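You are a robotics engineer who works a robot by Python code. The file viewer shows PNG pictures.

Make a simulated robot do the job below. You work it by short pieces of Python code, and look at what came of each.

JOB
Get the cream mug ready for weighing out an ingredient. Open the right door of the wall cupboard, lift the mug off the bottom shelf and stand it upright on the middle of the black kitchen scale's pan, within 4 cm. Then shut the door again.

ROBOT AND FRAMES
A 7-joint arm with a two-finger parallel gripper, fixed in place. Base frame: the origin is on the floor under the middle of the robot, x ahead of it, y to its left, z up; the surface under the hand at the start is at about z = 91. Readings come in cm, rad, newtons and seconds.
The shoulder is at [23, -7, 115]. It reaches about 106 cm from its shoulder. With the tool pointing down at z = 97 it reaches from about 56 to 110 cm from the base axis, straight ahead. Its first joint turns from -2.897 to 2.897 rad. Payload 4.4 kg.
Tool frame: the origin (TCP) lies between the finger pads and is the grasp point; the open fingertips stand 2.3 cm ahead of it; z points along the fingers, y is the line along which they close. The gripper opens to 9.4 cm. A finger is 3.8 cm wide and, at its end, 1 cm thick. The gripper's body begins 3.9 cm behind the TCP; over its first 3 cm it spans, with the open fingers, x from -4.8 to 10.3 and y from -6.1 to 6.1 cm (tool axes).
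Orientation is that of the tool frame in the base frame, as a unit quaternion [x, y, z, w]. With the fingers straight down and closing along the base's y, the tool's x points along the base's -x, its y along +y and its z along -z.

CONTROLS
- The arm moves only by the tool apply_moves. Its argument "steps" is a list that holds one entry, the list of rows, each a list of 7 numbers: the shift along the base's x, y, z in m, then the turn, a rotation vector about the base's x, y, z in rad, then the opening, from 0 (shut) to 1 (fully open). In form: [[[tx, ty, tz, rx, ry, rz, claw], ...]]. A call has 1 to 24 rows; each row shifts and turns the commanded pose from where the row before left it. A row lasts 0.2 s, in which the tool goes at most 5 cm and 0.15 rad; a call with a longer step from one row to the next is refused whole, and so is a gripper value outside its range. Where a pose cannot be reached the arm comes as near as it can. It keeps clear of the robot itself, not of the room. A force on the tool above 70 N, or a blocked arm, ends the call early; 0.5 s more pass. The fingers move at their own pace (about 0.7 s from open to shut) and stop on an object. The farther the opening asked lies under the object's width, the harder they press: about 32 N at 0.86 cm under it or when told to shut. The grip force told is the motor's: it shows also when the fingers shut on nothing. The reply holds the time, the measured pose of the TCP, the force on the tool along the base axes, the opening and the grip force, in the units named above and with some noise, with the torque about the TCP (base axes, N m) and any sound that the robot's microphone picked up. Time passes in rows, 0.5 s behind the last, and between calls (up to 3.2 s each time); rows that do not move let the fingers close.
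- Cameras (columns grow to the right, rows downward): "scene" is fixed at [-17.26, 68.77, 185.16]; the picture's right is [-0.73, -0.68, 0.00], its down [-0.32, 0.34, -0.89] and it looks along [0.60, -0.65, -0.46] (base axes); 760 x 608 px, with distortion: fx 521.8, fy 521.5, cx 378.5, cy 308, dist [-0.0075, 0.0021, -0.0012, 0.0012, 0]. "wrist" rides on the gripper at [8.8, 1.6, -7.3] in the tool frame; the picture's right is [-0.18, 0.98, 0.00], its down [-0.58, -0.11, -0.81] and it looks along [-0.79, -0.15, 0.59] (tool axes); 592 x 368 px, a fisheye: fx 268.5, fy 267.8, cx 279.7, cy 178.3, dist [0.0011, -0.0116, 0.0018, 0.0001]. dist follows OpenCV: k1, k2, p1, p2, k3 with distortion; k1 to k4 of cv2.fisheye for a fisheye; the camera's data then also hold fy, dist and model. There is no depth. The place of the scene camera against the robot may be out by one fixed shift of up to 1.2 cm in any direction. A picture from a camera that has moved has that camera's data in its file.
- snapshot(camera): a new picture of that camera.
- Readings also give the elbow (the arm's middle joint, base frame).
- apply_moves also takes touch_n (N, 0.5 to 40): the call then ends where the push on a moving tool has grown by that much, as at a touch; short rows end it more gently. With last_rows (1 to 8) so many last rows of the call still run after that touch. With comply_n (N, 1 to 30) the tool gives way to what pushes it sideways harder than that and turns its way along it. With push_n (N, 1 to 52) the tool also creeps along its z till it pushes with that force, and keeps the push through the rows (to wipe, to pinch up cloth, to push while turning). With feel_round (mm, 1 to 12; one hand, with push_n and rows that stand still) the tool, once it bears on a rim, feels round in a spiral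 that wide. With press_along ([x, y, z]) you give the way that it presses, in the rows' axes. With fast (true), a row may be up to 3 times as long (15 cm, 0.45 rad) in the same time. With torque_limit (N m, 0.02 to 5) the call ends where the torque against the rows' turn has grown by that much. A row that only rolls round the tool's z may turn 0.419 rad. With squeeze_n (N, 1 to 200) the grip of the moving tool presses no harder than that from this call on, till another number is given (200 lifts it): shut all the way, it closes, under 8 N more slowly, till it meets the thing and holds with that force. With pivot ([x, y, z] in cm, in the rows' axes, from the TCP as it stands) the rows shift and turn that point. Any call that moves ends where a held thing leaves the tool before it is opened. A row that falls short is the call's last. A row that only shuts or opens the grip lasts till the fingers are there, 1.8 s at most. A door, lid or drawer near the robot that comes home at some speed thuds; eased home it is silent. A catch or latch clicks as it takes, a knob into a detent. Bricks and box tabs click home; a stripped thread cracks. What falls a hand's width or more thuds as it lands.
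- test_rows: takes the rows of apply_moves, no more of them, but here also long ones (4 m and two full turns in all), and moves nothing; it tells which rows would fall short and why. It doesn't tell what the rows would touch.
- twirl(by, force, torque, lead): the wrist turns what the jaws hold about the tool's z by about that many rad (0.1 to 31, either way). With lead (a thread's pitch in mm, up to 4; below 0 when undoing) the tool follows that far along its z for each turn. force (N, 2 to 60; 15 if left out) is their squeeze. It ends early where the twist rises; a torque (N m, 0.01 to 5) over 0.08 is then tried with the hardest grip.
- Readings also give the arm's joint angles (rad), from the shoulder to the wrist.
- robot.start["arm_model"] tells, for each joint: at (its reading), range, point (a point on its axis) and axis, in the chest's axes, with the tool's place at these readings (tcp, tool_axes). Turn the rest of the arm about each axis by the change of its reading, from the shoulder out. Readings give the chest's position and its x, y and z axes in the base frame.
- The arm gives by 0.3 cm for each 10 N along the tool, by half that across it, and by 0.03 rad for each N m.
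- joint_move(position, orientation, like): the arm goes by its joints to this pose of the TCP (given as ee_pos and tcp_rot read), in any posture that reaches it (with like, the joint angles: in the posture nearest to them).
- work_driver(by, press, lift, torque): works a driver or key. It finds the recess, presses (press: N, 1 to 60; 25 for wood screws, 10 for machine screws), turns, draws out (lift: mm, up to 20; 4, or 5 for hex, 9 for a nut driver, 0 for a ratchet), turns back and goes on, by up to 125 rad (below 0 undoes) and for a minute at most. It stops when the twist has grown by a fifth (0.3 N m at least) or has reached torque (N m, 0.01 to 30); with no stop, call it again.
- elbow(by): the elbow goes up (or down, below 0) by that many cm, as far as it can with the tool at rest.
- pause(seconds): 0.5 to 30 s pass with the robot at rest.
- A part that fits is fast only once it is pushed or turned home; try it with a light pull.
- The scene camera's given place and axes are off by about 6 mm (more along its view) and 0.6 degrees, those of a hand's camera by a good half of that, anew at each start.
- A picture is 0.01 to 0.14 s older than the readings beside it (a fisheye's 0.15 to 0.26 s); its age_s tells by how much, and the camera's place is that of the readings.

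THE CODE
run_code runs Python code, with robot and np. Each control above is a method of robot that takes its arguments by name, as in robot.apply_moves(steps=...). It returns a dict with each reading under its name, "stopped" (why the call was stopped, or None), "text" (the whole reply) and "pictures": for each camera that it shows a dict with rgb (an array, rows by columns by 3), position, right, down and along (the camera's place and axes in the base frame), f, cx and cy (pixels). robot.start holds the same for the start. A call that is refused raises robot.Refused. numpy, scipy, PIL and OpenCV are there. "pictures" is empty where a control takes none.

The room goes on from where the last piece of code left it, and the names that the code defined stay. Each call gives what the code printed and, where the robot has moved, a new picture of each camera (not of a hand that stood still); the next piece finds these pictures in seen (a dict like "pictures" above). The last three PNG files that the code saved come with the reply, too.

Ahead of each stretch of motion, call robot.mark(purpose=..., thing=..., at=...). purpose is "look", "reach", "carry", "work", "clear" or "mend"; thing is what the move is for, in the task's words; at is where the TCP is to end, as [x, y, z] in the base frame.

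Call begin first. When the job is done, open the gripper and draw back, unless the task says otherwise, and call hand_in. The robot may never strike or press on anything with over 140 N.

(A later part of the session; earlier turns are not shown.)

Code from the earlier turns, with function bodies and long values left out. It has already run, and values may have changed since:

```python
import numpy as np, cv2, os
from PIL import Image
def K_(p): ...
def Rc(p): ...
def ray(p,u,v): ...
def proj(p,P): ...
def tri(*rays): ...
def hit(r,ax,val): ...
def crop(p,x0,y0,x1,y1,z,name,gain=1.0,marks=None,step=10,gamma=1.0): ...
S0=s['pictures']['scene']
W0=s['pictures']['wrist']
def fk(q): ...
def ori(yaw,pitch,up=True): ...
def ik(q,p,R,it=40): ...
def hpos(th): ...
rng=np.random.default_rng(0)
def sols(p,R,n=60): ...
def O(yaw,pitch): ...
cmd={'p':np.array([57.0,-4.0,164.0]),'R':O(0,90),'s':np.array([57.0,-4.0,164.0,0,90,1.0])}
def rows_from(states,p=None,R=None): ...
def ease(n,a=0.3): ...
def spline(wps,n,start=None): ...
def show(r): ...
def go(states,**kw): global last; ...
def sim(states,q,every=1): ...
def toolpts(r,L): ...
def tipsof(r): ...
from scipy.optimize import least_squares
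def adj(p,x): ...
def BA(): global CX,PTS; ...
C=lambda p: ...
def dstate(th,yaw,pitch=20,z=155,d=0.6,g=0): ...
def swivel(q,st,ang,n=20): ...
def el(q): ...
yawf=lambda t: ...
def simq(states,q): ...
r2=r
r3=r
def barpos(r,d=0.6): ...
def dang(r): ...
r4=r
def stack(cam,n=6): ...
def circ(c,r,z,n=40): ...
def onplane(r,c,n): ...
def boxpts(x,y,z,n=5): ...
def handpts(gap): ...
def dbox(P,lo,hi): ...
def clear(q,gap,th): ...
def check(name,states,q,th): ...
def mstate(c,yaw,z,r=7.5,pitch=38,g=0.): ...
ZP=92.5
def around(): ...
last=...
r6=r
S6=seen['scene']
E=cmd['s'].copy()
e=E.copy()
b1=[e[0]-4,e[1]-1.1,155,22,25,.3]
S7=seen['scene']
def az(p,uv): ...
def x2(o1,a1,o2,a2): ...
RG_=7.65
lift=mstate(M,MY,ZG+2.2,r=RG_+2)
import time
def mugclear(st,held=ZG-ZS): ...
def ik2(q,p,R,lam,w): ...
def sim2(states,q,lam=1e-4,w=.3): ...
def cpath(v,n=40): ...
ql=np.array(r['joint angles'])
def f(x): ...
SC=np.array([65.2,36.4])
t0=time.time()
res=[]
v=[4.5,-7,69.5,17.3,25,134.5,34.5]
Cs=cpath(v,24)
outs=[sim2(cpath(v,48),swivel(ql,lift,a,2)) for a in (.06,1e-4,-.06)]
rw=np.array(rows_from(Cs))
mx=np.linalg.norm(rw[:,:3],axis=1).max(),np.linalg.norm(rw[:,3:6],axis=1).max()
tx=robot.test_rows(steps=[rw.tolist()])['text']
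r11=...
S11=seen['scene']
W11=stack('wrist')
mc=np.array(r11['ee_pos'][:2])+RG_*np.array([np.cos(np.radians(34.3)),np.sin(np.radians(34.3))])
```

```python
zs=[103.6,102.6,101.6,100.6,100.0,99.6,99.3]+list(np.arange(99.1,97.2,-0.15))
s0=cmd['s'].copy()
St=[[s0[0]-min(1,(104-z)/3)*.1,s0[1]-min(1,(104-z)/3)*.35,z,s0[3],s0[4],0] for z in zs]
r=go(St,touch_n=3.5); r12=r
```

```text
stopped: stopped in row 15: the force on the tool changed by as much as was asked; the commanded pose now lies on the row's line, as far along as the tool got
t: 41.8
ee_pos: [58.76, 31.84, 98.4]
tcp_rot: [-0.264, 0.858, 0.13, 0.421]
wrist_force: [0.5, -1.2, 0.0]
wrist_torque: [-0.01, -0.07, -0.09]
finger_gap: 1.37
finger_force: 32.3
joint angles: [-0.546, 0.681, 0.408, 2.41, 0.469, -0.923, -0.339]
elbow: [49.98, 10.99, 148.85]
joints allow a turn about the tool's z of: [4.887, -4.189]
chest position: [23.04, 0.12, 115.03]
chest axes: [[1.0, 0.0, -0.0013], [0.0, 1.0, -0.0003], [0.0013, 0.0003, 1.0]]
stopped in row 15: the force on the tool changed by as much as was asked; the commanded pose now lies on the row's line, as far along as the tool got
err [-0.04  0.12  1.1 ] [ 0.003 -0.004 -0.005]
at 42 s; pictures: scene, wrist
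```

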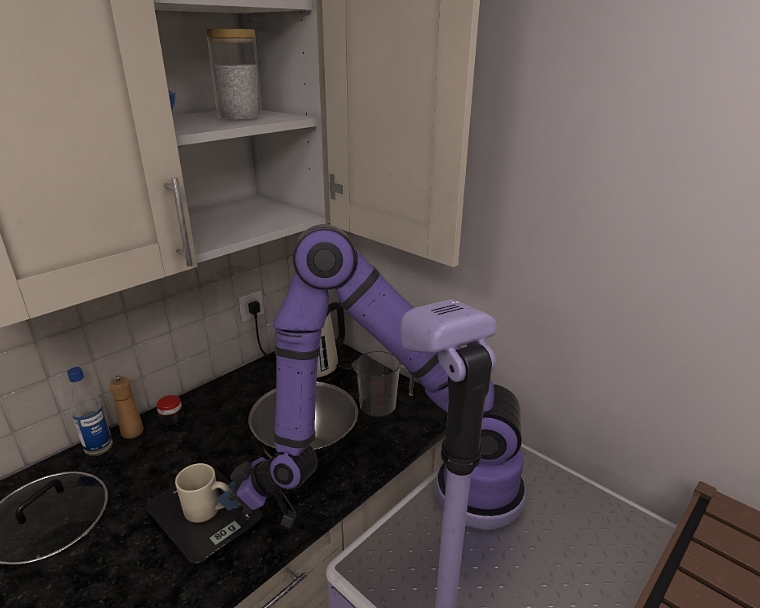

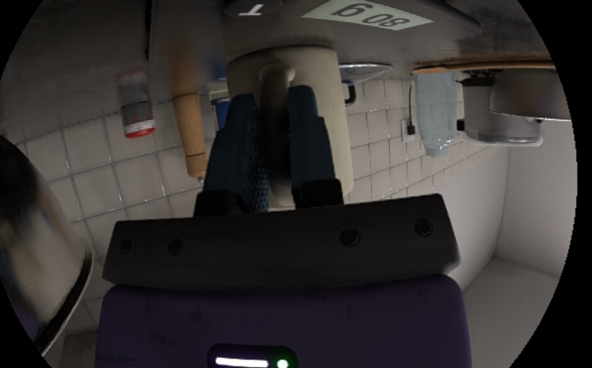

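```python
s0=cmd['s'].copy(); s0[2]=98.37; cmd.update(p=s0[:3].copy(),s=s0)
a=np.radians(s0[3]); f_=np.array([np.cos(a),np.sin(a)])
op=s0.copy(); op[5]=.42
bk=np.r_[s0[:2]-4.0*f_,s0[2]+5,s0[3],38,.42]
qb=simq(spline([bk],6,start=op),np.array(last['joint angles']))[-1]; print(qb)
b2=[32.8,-19.8,155,17,25,.3]
def rpath(v,n=48):
    x1,y1,z1,w1,x2,y2,z2,w2,w3=v
    return spline([[x1,y1,z1,w1,35,.4],[x2,y2,z2,w2,30,.35],[35.0,-6,153.5,w3,27,.3],[32.6,-13.5,154.7,(w3+17)/2,26,.3],b2],n,start=bk)
t0=time.time();res=[];cnt=0
while time.time()-t0<45:
    v=rng.uniform([54,8,116,10,42,-2,140,0,0],[64,26,130,36,56,10,152,28,17]); Cs=rpath(v); cnt+=1
    wr=np.array([st[:3]-17.7*O(st[3],st[4])[:,2] for st in Cs])
    if np.linalg.norm(wr-[23,-7,115],axis=1).min()<35: continue
    out=[]
    for a in (0,.06,-.06):
        Q=sim2(Cs,swivel(qb,bk,a,2) if a else qb); en=(np.diff(Q,axis=0)**2).sum()
        if en>1.0 or abs(Q[-1][0])>1: break
        out.append((en,min(clear(x,3,90)['door'] for x in Q[:26:2]),el(Q[-1])[1]))
    if len(out)==3: res.append((min(o[1] for o in out),max(o[0] for o in out),v,[o[2] for o in out]))
print(cnt,len(res))
good=[x for x in res if min(x[3])>-16.5 and x[0]>4]
good.sort(key=lambda x:x[1])
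for x in good[:10]: print(round(x[0],1),round(x[1],2),x[2].round(1),np.array(x[3]))
print(np.percentile([x[3][0] for x in res],[0,25,50,75,100]))
```

```text
[-0.54152662  0.51831788  0.44456012  2.51383606  0.5286367  -0.85838977 -0.33454686]
1524 149
6.5 0.3 [ 60.   18.5 125.3  26.6  42.2  -1.9 149.4  24.5  14.1] [-11.6 -15.2  -7.8]
6.0 0.32 [ 63.9  19.7 126.9  27.8  43.6   1.6 143.7  23.7   9.5] [-12.3 -15.7  -8.8]
6.7 0.35 [ 57.7  21.6 126.9  32.3  51.5   1.2 150.5  27.9   5. ] [-12.4 -16.2  -8.4]
6.3 0.36 [ 60.2  23.  117.2  26.6  42.3  -1.9 148.5  21.3   9.5] [-10.3 -14.   -6.5]
6.0 0.37 [ 60.2  16.1 126.3  24.6  47.4   5.1 140.4  16.    1.5] [-11.5 -15.1  -7.8]
6.1 0.4 [ 60.5  19.2 128.1  29.1  51.7   6.6 143.5  12.2   5.6] [-10.7 -14.5  -7. ]
6.7 0.41 [ 59.2  21.6 120.3  26.4  49.1   4.7 142.1  21.8  12.6] [ -7.9 -11.5  -4.3]
6.4 0.42 [ 61.7  25.  124.9  34.2  44.4   7.3 144.5  19.1   6.4] [-11.4 -15.1  -7.8]
6.2 0.42 [ 62.9  21.4 126.7  29.4  51.    8.6 142.   25.    7.2] [ -9.1 -12.6  -5.7]
6.4 0.42 [ 61.5  18.4 126.6  25.9  43.5  -0.3 150.2  24.9   8.9] [ -8.2 -11.9  -4.5]
[-43.7 -34.3 -20.5  -9.1   1. ]
at 42 s; pictures: none, as the robot has not moved
```

```python
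robot.mark(purpose="clear",thing="cream mug",at=[round(float(x),1) for x in bk[:3]])
o1=s0.copy();o1[2]-=0.06;o1[5]=0.0
o2=o1.copy();o2[5]=.42
r=go([o1,o2,o2,o2]+list(spline([bk],6,start=o2))); r13=r
qb=np.array(r['joint angles'])
for v in ([60,18.5,125.3,26.6,42.2,-1.9,149.4,24.5,14.1],[60,19.5,125,27,43.5,0,148,22,12],[60,19.5,125,27,43,-.5,149,23,13]):
    check('back',rpath(v,70),qb,90)
    print([el(sim2(rpath(v),swivel(qb,bk,a,2))[-1]) for a in (.06,-.06)])
    rw=np.array(rows_from(rpath(v,24)));print(np.linalg.norm(rw[:,:3],axis=1).max(),np.linalg.norm(rw[:,3:6],axis=1).max(),robot.test_rows(steps=[rw.tolist()])['text'])
```

```text
stopped: None
t: 44.5
ee_pos: [55.4, 29.52, 103.34]
tcp_rot: [-0.266, 0.859, 0.129, 0.418]
wrist_force: [0.2, 0.5, 0.3]
wrist_torque: [0.02, -0.01, -0.01]
finger_gap: 3.97
finger_force: 0.1
joint angles: [-0.55, 0.515, 0.44, 2.513, 0.534, -0.855, -0.333]
elbow: [44.52, 8.23, 153.44]
joints allow a turn about the tool's z of: [4.887, -3.316]
chest position: [23.02, 0.11, 115.03]
chest axes: [[1.0, 0.0, -0.0011], [0.0, 1.0, -0.0003], [0.0011, 0.0003, 1.0]]
err [-0.1   0.07 -0.03] [-0.002  0.001 -0.002]
  back {'door': 2.3, 'bar': 5.5, 'wall': 5.0, 'bowl': 2.5} el [-15.7 -11.6 140.9] [-0.07 -1.06 -0.42  2.11  0.24  1.07 -0.64] dq 0.05
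[array([-16. , -15.2, 139.6]), array([-14.9,  -7.7, 142.4])]
0.04996671913898252 0.10031055671447896 every row is in reach
  back {'door': 2.3, 'bar': 5.5, 'wall': 5.0, 'bowl': 2.5} el [-15.2  -9.1 141.9] [-0.01 -1.04 -0.43  2.11  0.31  1.09 -0.71] dq 0.05
[array([-15.8, -12.6, 140.6]), array([-14.1,  -5.2, 143.5])]
0.04950044942025928 0.08693642405588495 every row is in reach
  back {'door': 2.3, 'bar': 5.5, 'wall': 5.0, 'bowl': 2.5} el [-15.2  -9.2 141.9] [-0.01 -1.04 -0.43  2.11  0.3   1.09 -0.71] dq 0.05
[array([-15.8, -12.7, 140.5]), array([-14.1,  -5.2, 143.5])]
0.0497028801590552 0.0880368055235587 every row is in reach
at 44 s; pictures: scene, wrist
```

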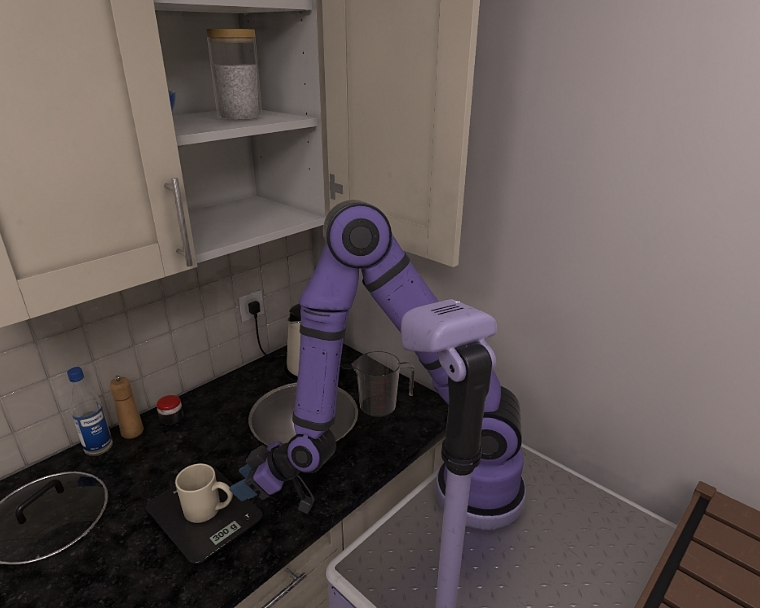

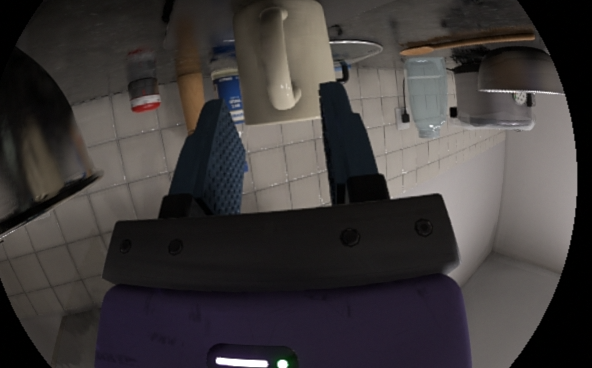

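```python
St=spline([[60,19.5,125,27,35,.4],[43,-.5,149,23,30,.35],[35.0,-6,153.5,14,27,.3]],24)
check('up',spline([[60,19.5,125,27,35,.4],[43,-.5,149,23,30,.35],[35.0,-6,153.5,14,27,.3]],60),qb,90)
rw=np.array(rows_from(St));print(np.linalg.norm(rw[:,:3],axis=1).max(),robot.test_rows(steps=[rw.tolist()])['text'])
robot.mark(purpose="reach",thing="handle of the wall cupboard's right door",at=[round(float(x),1) for x in E[:3]])
r=go(St); r14=r
S14=r['pictures']['scene']
def edge(p,y0,y1,x0,x1):
    g=p['rgb'][y0:y1,x0:x1].astype(float).mean(2); lo=g[:,-3:].mean();hi=g[:,:3].mean(); return x0+((g-lo)/(hi-lo)).sum(1).mean()
print([round(edge(p,10,60,462,490),2) for p in (S6,S7,S11,S14)])
e=E.copy();e[5]=.3;e[:2]+=[-.1,.1]
b1=[e[0]-4,e[1]-1.15,155,22,25,.3]
St3=spline([[32.7,-13.5,154.7,15,26,.3],[33.3,-19.3,155,18,25,.3],b1,e],18)
for st,x in zip(St3,simq(St3,np.array(r['joint angles']))):
    c=clear(x,st[5]*9.4,89.8); print(np.round(st,1),el(x),{k:round(v,1) for k,v in c.items() if v<6})
```

```text
up {'door': 3.3, 'bowl': 2.5} el [-15.4  -1.1 141. ] [ 0.16 -1.07 -0.08  2.22  0.43  1.   -0.52] dq 0.05
0.04129063628834327 every row is in reach
stopped: None
t: 50.3
ee_pos: [35.03, -6.02, 153.41]
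tcp_rot: [-0.102, 0.846, 0.063, 0.519]
wrist_force: [0.6, -0.4, 0.2]
wrist_torque: [0.0, 0.02, 0.01]
finger_gap: 2.76
finger_force: 0.0
joint angles: [0.154, -1.073, -0.08, 2.224, 0.419, 0.995, -0.51]
elbow: [-15.54, -1.19, 141.19]
joints allow a turn about the tool's z of: [2.443, -4.363]
chest position: [23.0, -0.03, 115.06]
chest axes: [[1.0, 0.0, -0.0004], [0.0, 1.0, 0.0002], [0.0004, -0.0002, 1.0]]
err [ 0.03 -0.02 -0.09] [ 0.001 -0.001 -0.004]
Traceback (most recent call last):
  File "code41", line 7, in <module>
    S14=r['pictures']['scene']
        ~~~~~~~~~~~~~^^^^^^^^^
KeyError: 'scene'
at 50 s; pictures: scene, wrist
```

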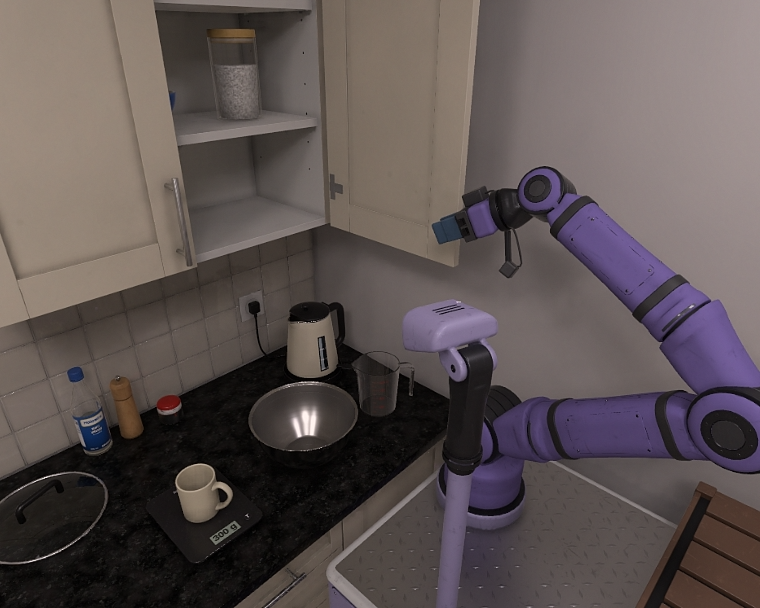

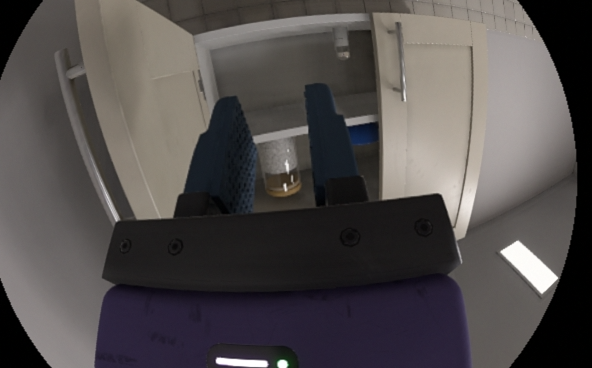

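```python
S14=seen['scene'];W14=seen['wrist']
def edge(p,y0,y1,x0,x1):
    g=p['rgb'][y0:y1,x0:x1].astype(float).mean(2); d=-np.diff(g,axis=1); i=d.argmax(1)
    return np.mean([x0+.5+(np.arange(k-1,k+2)*d[j,k-1:k+2]).sum()/d[j,k-1:k+2].sum() for j,k in enumerate(i)])
print([round(edge(p,10,60,462,490),2) for p in (S6,S7,S11,S14)])
print('bar seen',[hit(ray(C(W14),*uv),0,42.05).round(2) for uv in ((61.5,55),(77,130),(100,195))],barpos(r6))
e=E.copy();e[5]=.3;e[:2]+=[-.1,.1]
b1=[e[0]-4,e[1]-1.15,155,22,25,.3]
St3=spline([[32.7,-13.5,154.7,15,26,.3],[33.3,-19.3,155,18,25,.3],b1,e],18)
for st,x in zip(St3,simq(St3,np.array(r['joint angles']))):
    c=clear(x,st[5]*9.4,89.8); print(np.round(st,1),el(x),{k:round(v,1) for k,v in c.items() if v<6})
```

```text
[np.float64(476.41), np.float64(476.58), np.float64(476.57), np.float64(476.57)]
bar seen [array([ 42.05, -18.96, 144.53]), array([ 42.05, -19.32, 150.27]), array([ 42.05, -19.54, 155.66])] [ 42.07232378 -19.4256105 ]
[ 34.9  -6.2 153.5  14.   27.    0.3] [-15.5  -1.6 141. ] {'door': 4.6}
[ 34.5  -6.9 153.7  14.   26.9   0.3] [-15.7  -1.9 140.9] {'door': 4.8}
[ 34.1  -7.9 153.9  14.1  26.8   0.3] [-15.8  -2.3 140.7] {'door': 4.3}
[ 33.5  -9.2 154.1  14.2  26.6   0.3] [-15.9  -2.9 140.6] {'door': 3.4}
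[ 33.1 -10.6 154.4  14.4  26.4   0.3] [-16.   -3.6 140.6] {'door': 2.5}
[ 32.8 -12.2 154.6  14.7  26.2   0.3] [-16.   -4.4 140.7] {'door': 2.2}
[ 32.7 -13.8 154.7  15.1  26.    0.3] [-15.9  -5.4 140.9] {'door': 2.3}
[ 32.8 -15.5 154.8  15.6  25.6   0.3] [-15.8  -6.6 141.2] {'door': 2.5, 'bar': 5.9}
[ 32.9 -17.3 154.9  16.5  25.3   0.3] [-15.5  -8.  141.5] {'door': 3.1, 'bar': 5.3}
[ 33.2 -18.8 155.   17.5  25.    0.3] [-15.3  -9.3 141.8] {'door': 3.0, 'bar': 5.0, 'wall': 5.9}
[ 33.6 -19.7 155.   18.6  25.    0.3] [-14.9 -10.5 142.2] {'door': 2.9, 'bar': 4.7, 'wall': 4.7}
[ 35.  -20.4 155.   20.2  25.    0.3] [-14.1 -12.  143.1] {'door': 2.0, 'bar': 3.6, 'wall': 3.6}
[ 36.8 -20.8 155.   21.6  25.    0.3] [-13.  -13.5 144.2] {'door': 1.8, 'bar': 2.1, 'wall': 2.8}
[ 38.3 -20.8 155.   22.3  25.    0.3] [-12.1 -14.3 145.1] {'door': 1.7, 'bar': 1.1, 'wall': 2.6}
[ 39.6 -20.6 155.   22.7  25.    0.3] [-11.3 -14.8 145.8] {'door': 1.5, 'bar': 0.8, 'wall': 2.7}
[ 40.7 -20.2 155.   22.9  25.    0.3] [-10.7 -15.1 146.4] {'door': 1.1, 'bar': 0.8, 'wall': 3.1}
[ 41.3 -19.9 155.   23.   25.    0.3] [-10.3 -15.2 146.8] {'door': 0.7, 'bar': 0.8, 'wall': 3.4}
[ 41.6 -19.7 155.   23.   25.    0.3] [-10.2 -15.2 146.9] {'door': 0.6, 'bar': 0.8, 'wall': 3.5}
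at 50 s; pictures: none, as the robot has not moved
```

```python
ec=e.copy();ec[5]=0
r=go(list(St3)+[ec]*3,squeeze_n=22); r15=r; print(dang(r))
qd=np.array(r['joint angles'])
# hinge from the held poses of the opening
P=np.array([barpos(x) for x in (r2,r3,r4,r6,r15)])
o=least_squares(lambda x:np.linalg.norm(P-x[:2],axis=1)-x[2],[76.5,-16,34.5]); print(o.x.round(2),o.fun.round(2))
```

```text
stopped: None
t: 55.4
ee_pos: [41.65, -19.78, 154.91]
tcp_rot: [-0.17, 0.826, 0.108, 0.526]
wrist_force: [0.9, 0.1, 2.8]
mean force: [0.62, 0.37, 2.87]
wrist_torque: [0.1, 0.13, 0.06]
finger_gap: 1.17
finger_force: 19.4
joint angles: [-0.188, -0.899, -0.48, 2.098, 0.34, 0.962, -0.778]
elbow: [-10.12, -15.13, 147.09]
joints allow a turn about the tool's z of: [4.189, -3.84]
chest position: [23.01, -0.07, 115.06]
chest axes: [[1.0, 0.0, -0.0005], [0.0, 1.0, 0.0005], [0.0005, -0.0005, 1.0]]
err [ 0.08 -0.05 -0.09] [-0.001  0.     0.004]
(np.float64(89.90309687988588), np.float64(0.012680996166608338))
[ 76.6  -16.15  34.62] [ 0.   -0.01  0.01  0.06 -0.06]
at 55 s; pictures: scene, wrist
```

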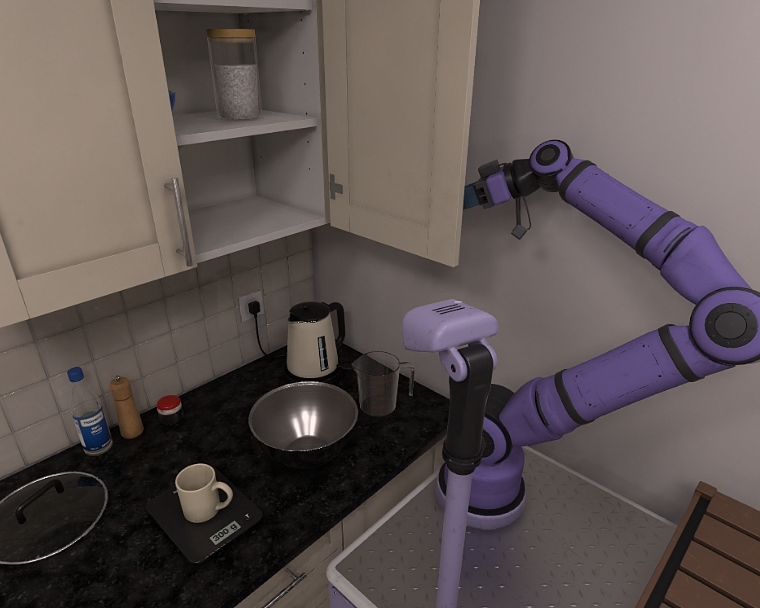

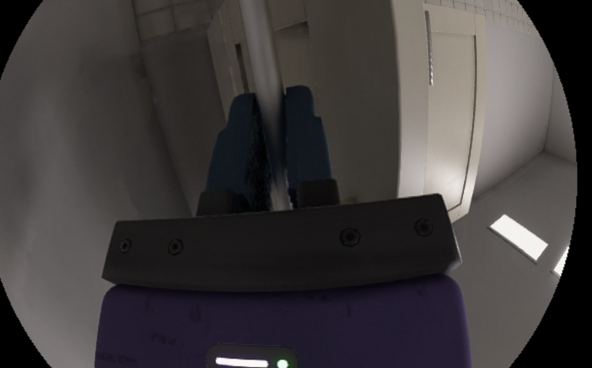

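```python
HINGE=np.array([76.55,-16.1]); t0=dang(r15)[0]
ts=t0+(3-t0)*ease(24,0.3)
St=[dstate(t,np.interp(t,[65,90],[18,23]),25) for t in ts]
check('shut',St,qd,ts); print([el(x).tolist() for x in simq(St,qd)[::3]])
tx=robot.test_rows(steps=[rows_from(St)])['text'];print(tx)
if 'every row' in tx:
    robot.mark(purpose="work",thing="right door of the wall cupboard",at=[round(float(x),1) for x in dstate(0,18,25)[:3]])
    r=go(St); print(dang(r))
```

```text
shut {'door': 1.0, 'bar': 0.0, 'wall': 3.8, 'ldoor': 4.4} el [ 15.4   1.4 160.4] [ 0.56 -0.3   0.85  1.82  0.35  0.39 -0.15] dq 0.08
[[-10.3, -15.1, 146.9], [-11.0, -12.6, 146.7], [-11.0, -8.4, 147.1], [-9.0, -5.2, 149.0], [-4.9, -2.7, 152.3], [1.2, -0.4, 155.8], [8.5, 1.2, 158.7], [14.1, 1.5, 160.1]]
every row is in reach
stopped: None
t: 60.7
ee_pos: [70.94, 17.86, 154.97]
tcp_rot: [-0.131, 0.833, 0.083, 0.531]
wrist_force: [7.6, -1.8, 0.7]
wrist_torque: [-0.03, -0.11, -0.14]
finger_gap: 1.17
finger_force: 19.7
joint angles: [0.581, -0.297, 0.866, 1.815, 0.365, 0.391, -0.154]
elbow: [15.36, 1.87, 160.4]
joints allow a turn about the tool's z of: [1.745, -3.665]
chest position: [23.07, -0.01, 114.97]
chest axes: [[1.0, 0.0, -0.0013], [0.0, 1.0, 0.0], [0.0013, 0.0, 1.0]]
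err [ 0.4   0.   -0.03] [-0.001 -0.001 -0.003]
(np.float64(2.3347209592581617), np.float64(-0.05978122874680025))
at 61 s; pictures: scene, wrist
```

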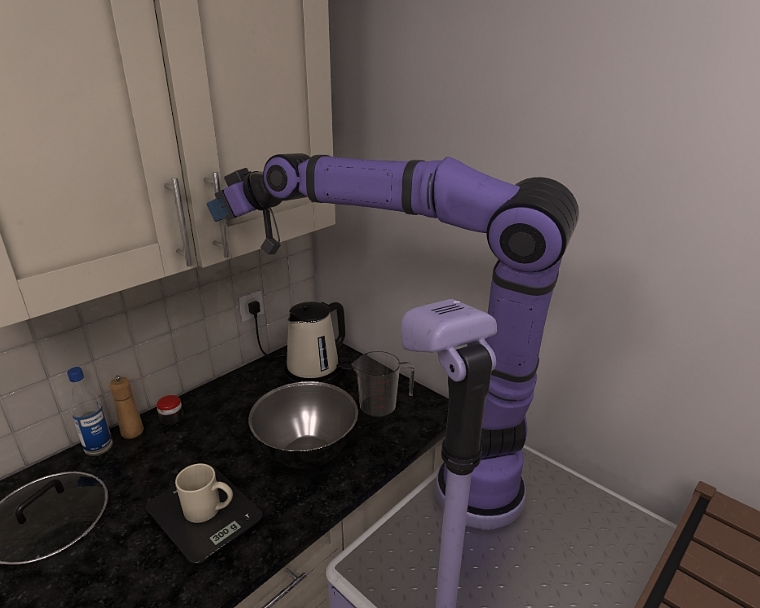

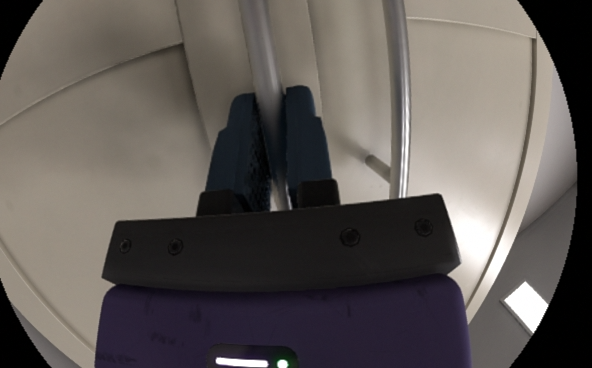

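```python
r=go([dstate(t,18,25) for t in (2.4,1.7,1.1,0.6,0.2,-0.1,-0.3)]); print(dang(r),dang(r2))
```

```text
stopped: None
t: 62.3
ee_pos: [72.16, 18.06, 154.96]
tcp_rot: [-0.132, 0.833, 0.084, 0.53]
wrist_force: [-19.0, -6.7, -1.1]
wrist_torque: [0.04, -0.07, -0.03]
finger_gap: 1.17
finger_force: 19.4
joint angles: [0.623, -0.267, 0.916, 1.794, 0.333, 0.382, -0.136]
elbow: [16.99, 1.66, 160.64]
joints allow a turn about the tool's z of: [1.92, -3.491]
chest position: [22.93, 0.01, 114.97]
chest axes: [[1.0, 0.0, -0.0002], [0.0, 1.0, 0.0003], [0.0002, -0.0003, 1.0]]
heard: click
err [-0.35 -0.05 -0.04] [-0.     0.001  0.   ]
(np.float64(0.2853321156742521), np.float64(-0.015981510828382284)) (np.float64(-0.08614619391958626), np.float64(-0.00501179364014348))
at 62 s; pictures: scene, wrist
```

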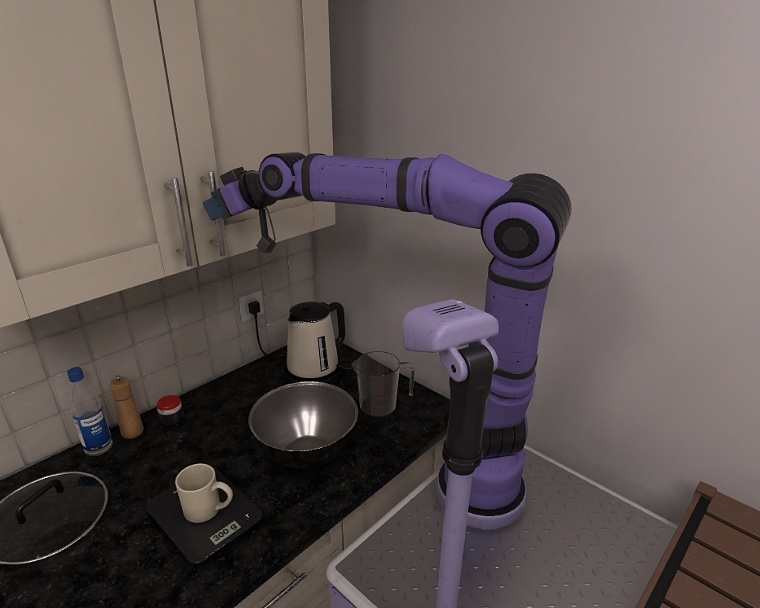

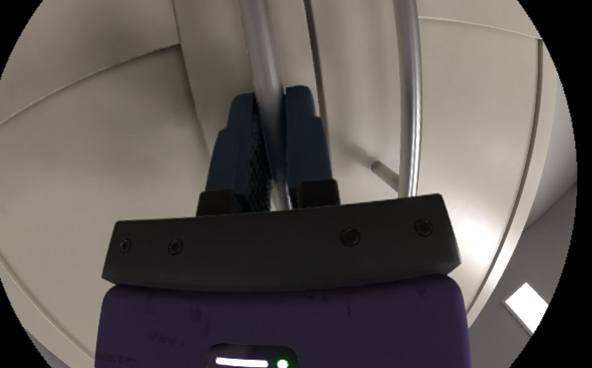

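```python
o1=dstate(0,18,25,d=.9,g=0); o2=dstate(0,18,25,d=.9,g=.33)
mid=dstate(0,18,25,d=5.5,g=.36); end=dstate(0,18,25,d=15,g=1)
St=[o1,o2,o2]+list(spline([mid,end],9,start=o2))
check('away',St,np.array(last['joint angles']),0)
tx=robot.test_rows(steps=[rows_from(St)])['text'];print(tx)
if 'every row' in tx:
    robot.mark(purpose="clear",thing="handle of the wall cupboard's right door",at=[round(float(x),1) for x in end[:3]])
    r=go(St)
SF=stack('scene',3)
d=np.abs(SF['rgb']*(S0['rgb'][20:150,20:120].mean()/SF['rgb'][20:150,20:120].mean())-S0['rgb']).mean(2)
Image.fromarray(np.clip(d*5,0,255).astype(np.uint8)).resize((1520,1216)).save('a.png')
cs=np.array([hit(ray(C(SF),*uv),2,92.6) for uv in [(211,462.5),(265,515.5),(195,566),(142.5,505.5)]]); pc=cs.mean(0);print('pan',pc)
crop(SF,135,450,275,575,8,'b.png',gamma=.7,marks=proj(C(SF),np.r_[cs,circ(pc,4.05,102.0),circ(pc,3.6,92.6)]))
```

```text
away {'door': 1.1, 'bar': 0.0, 'ldoor': 2.8} el [  3.    0.6 156.6] [ 0.27 -0.55  0.5   2.02  0.52  0.5  -0.3 ] dq 0.07
every row is in reach
stopped: None
t: 66.1
ee_pos: [58.63, 13.73, 154.93]
tcp_rot: [-0.133, 0.832, 0.086, 0.532]
wrist_force: [0.3, 0.2, 0.3]
wrist_torque: [0.0, 0.0, -0.01]
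finger_gap: 9.39
finger_force: 0.0
joint angles: [0.267, -0.555, 0.492, 2.025, 0.532, 0.496, -0.309]
elbow: [2.97, 0.53, 156.6]
joints allow a turn about the tool's z of: [1.92, -4.014]
chest position: [23.03, 0.07, 114.98]
chest axes: [[1.0, 0.0, -0.0007], [0.0, 1.0, 0.0], [0.0007, 0.0, 1.0]]
err [-0.    0.09 -0.07] [ 0.003 -0.003  0.004]
pan [64.24535561 36.46770004 92.6       ]
at 66 s; pictures: scene, wrist, a.png, b.png
```

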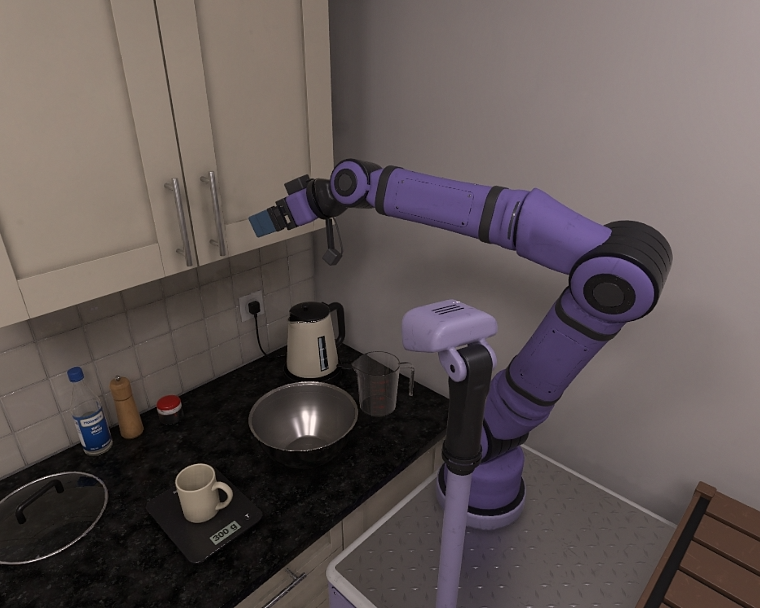

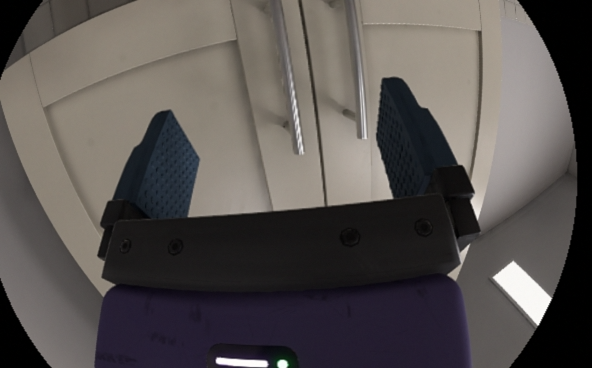

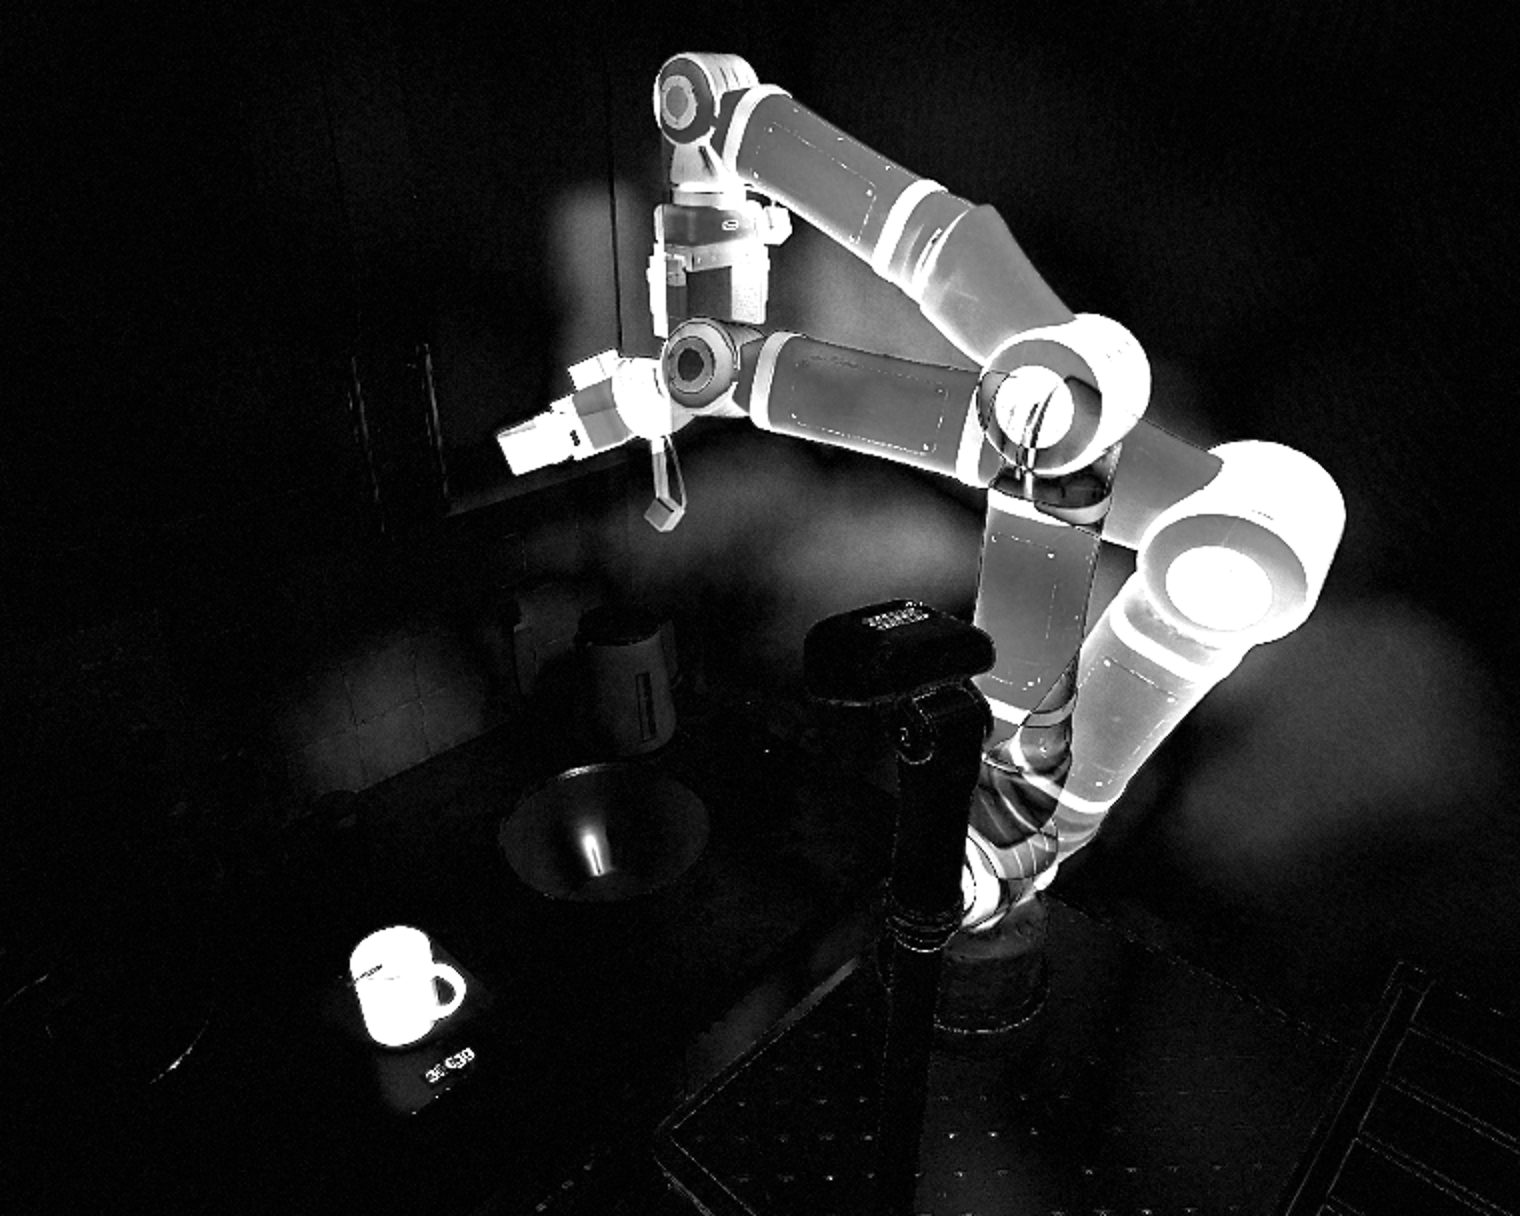

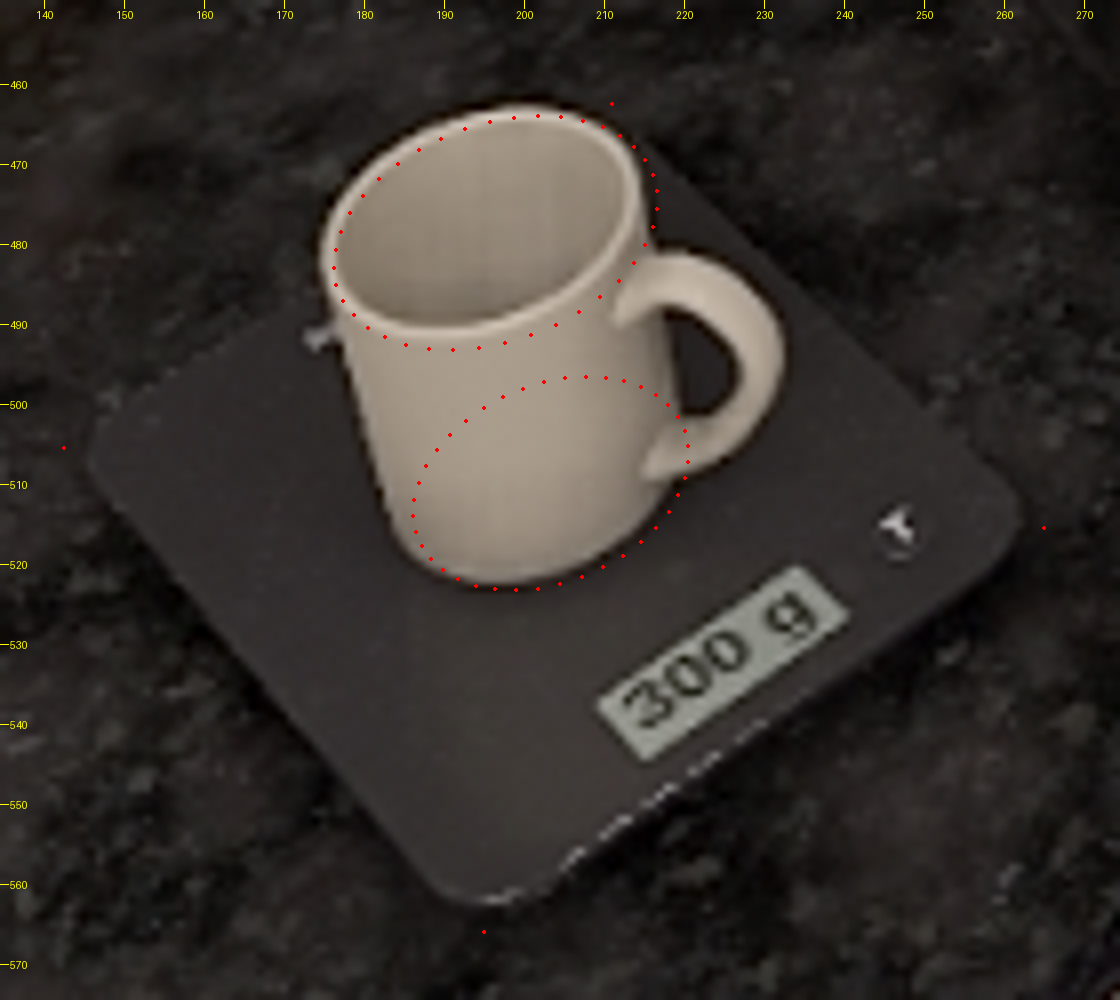

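Request:
hand_in()

```text
Handed in.
```

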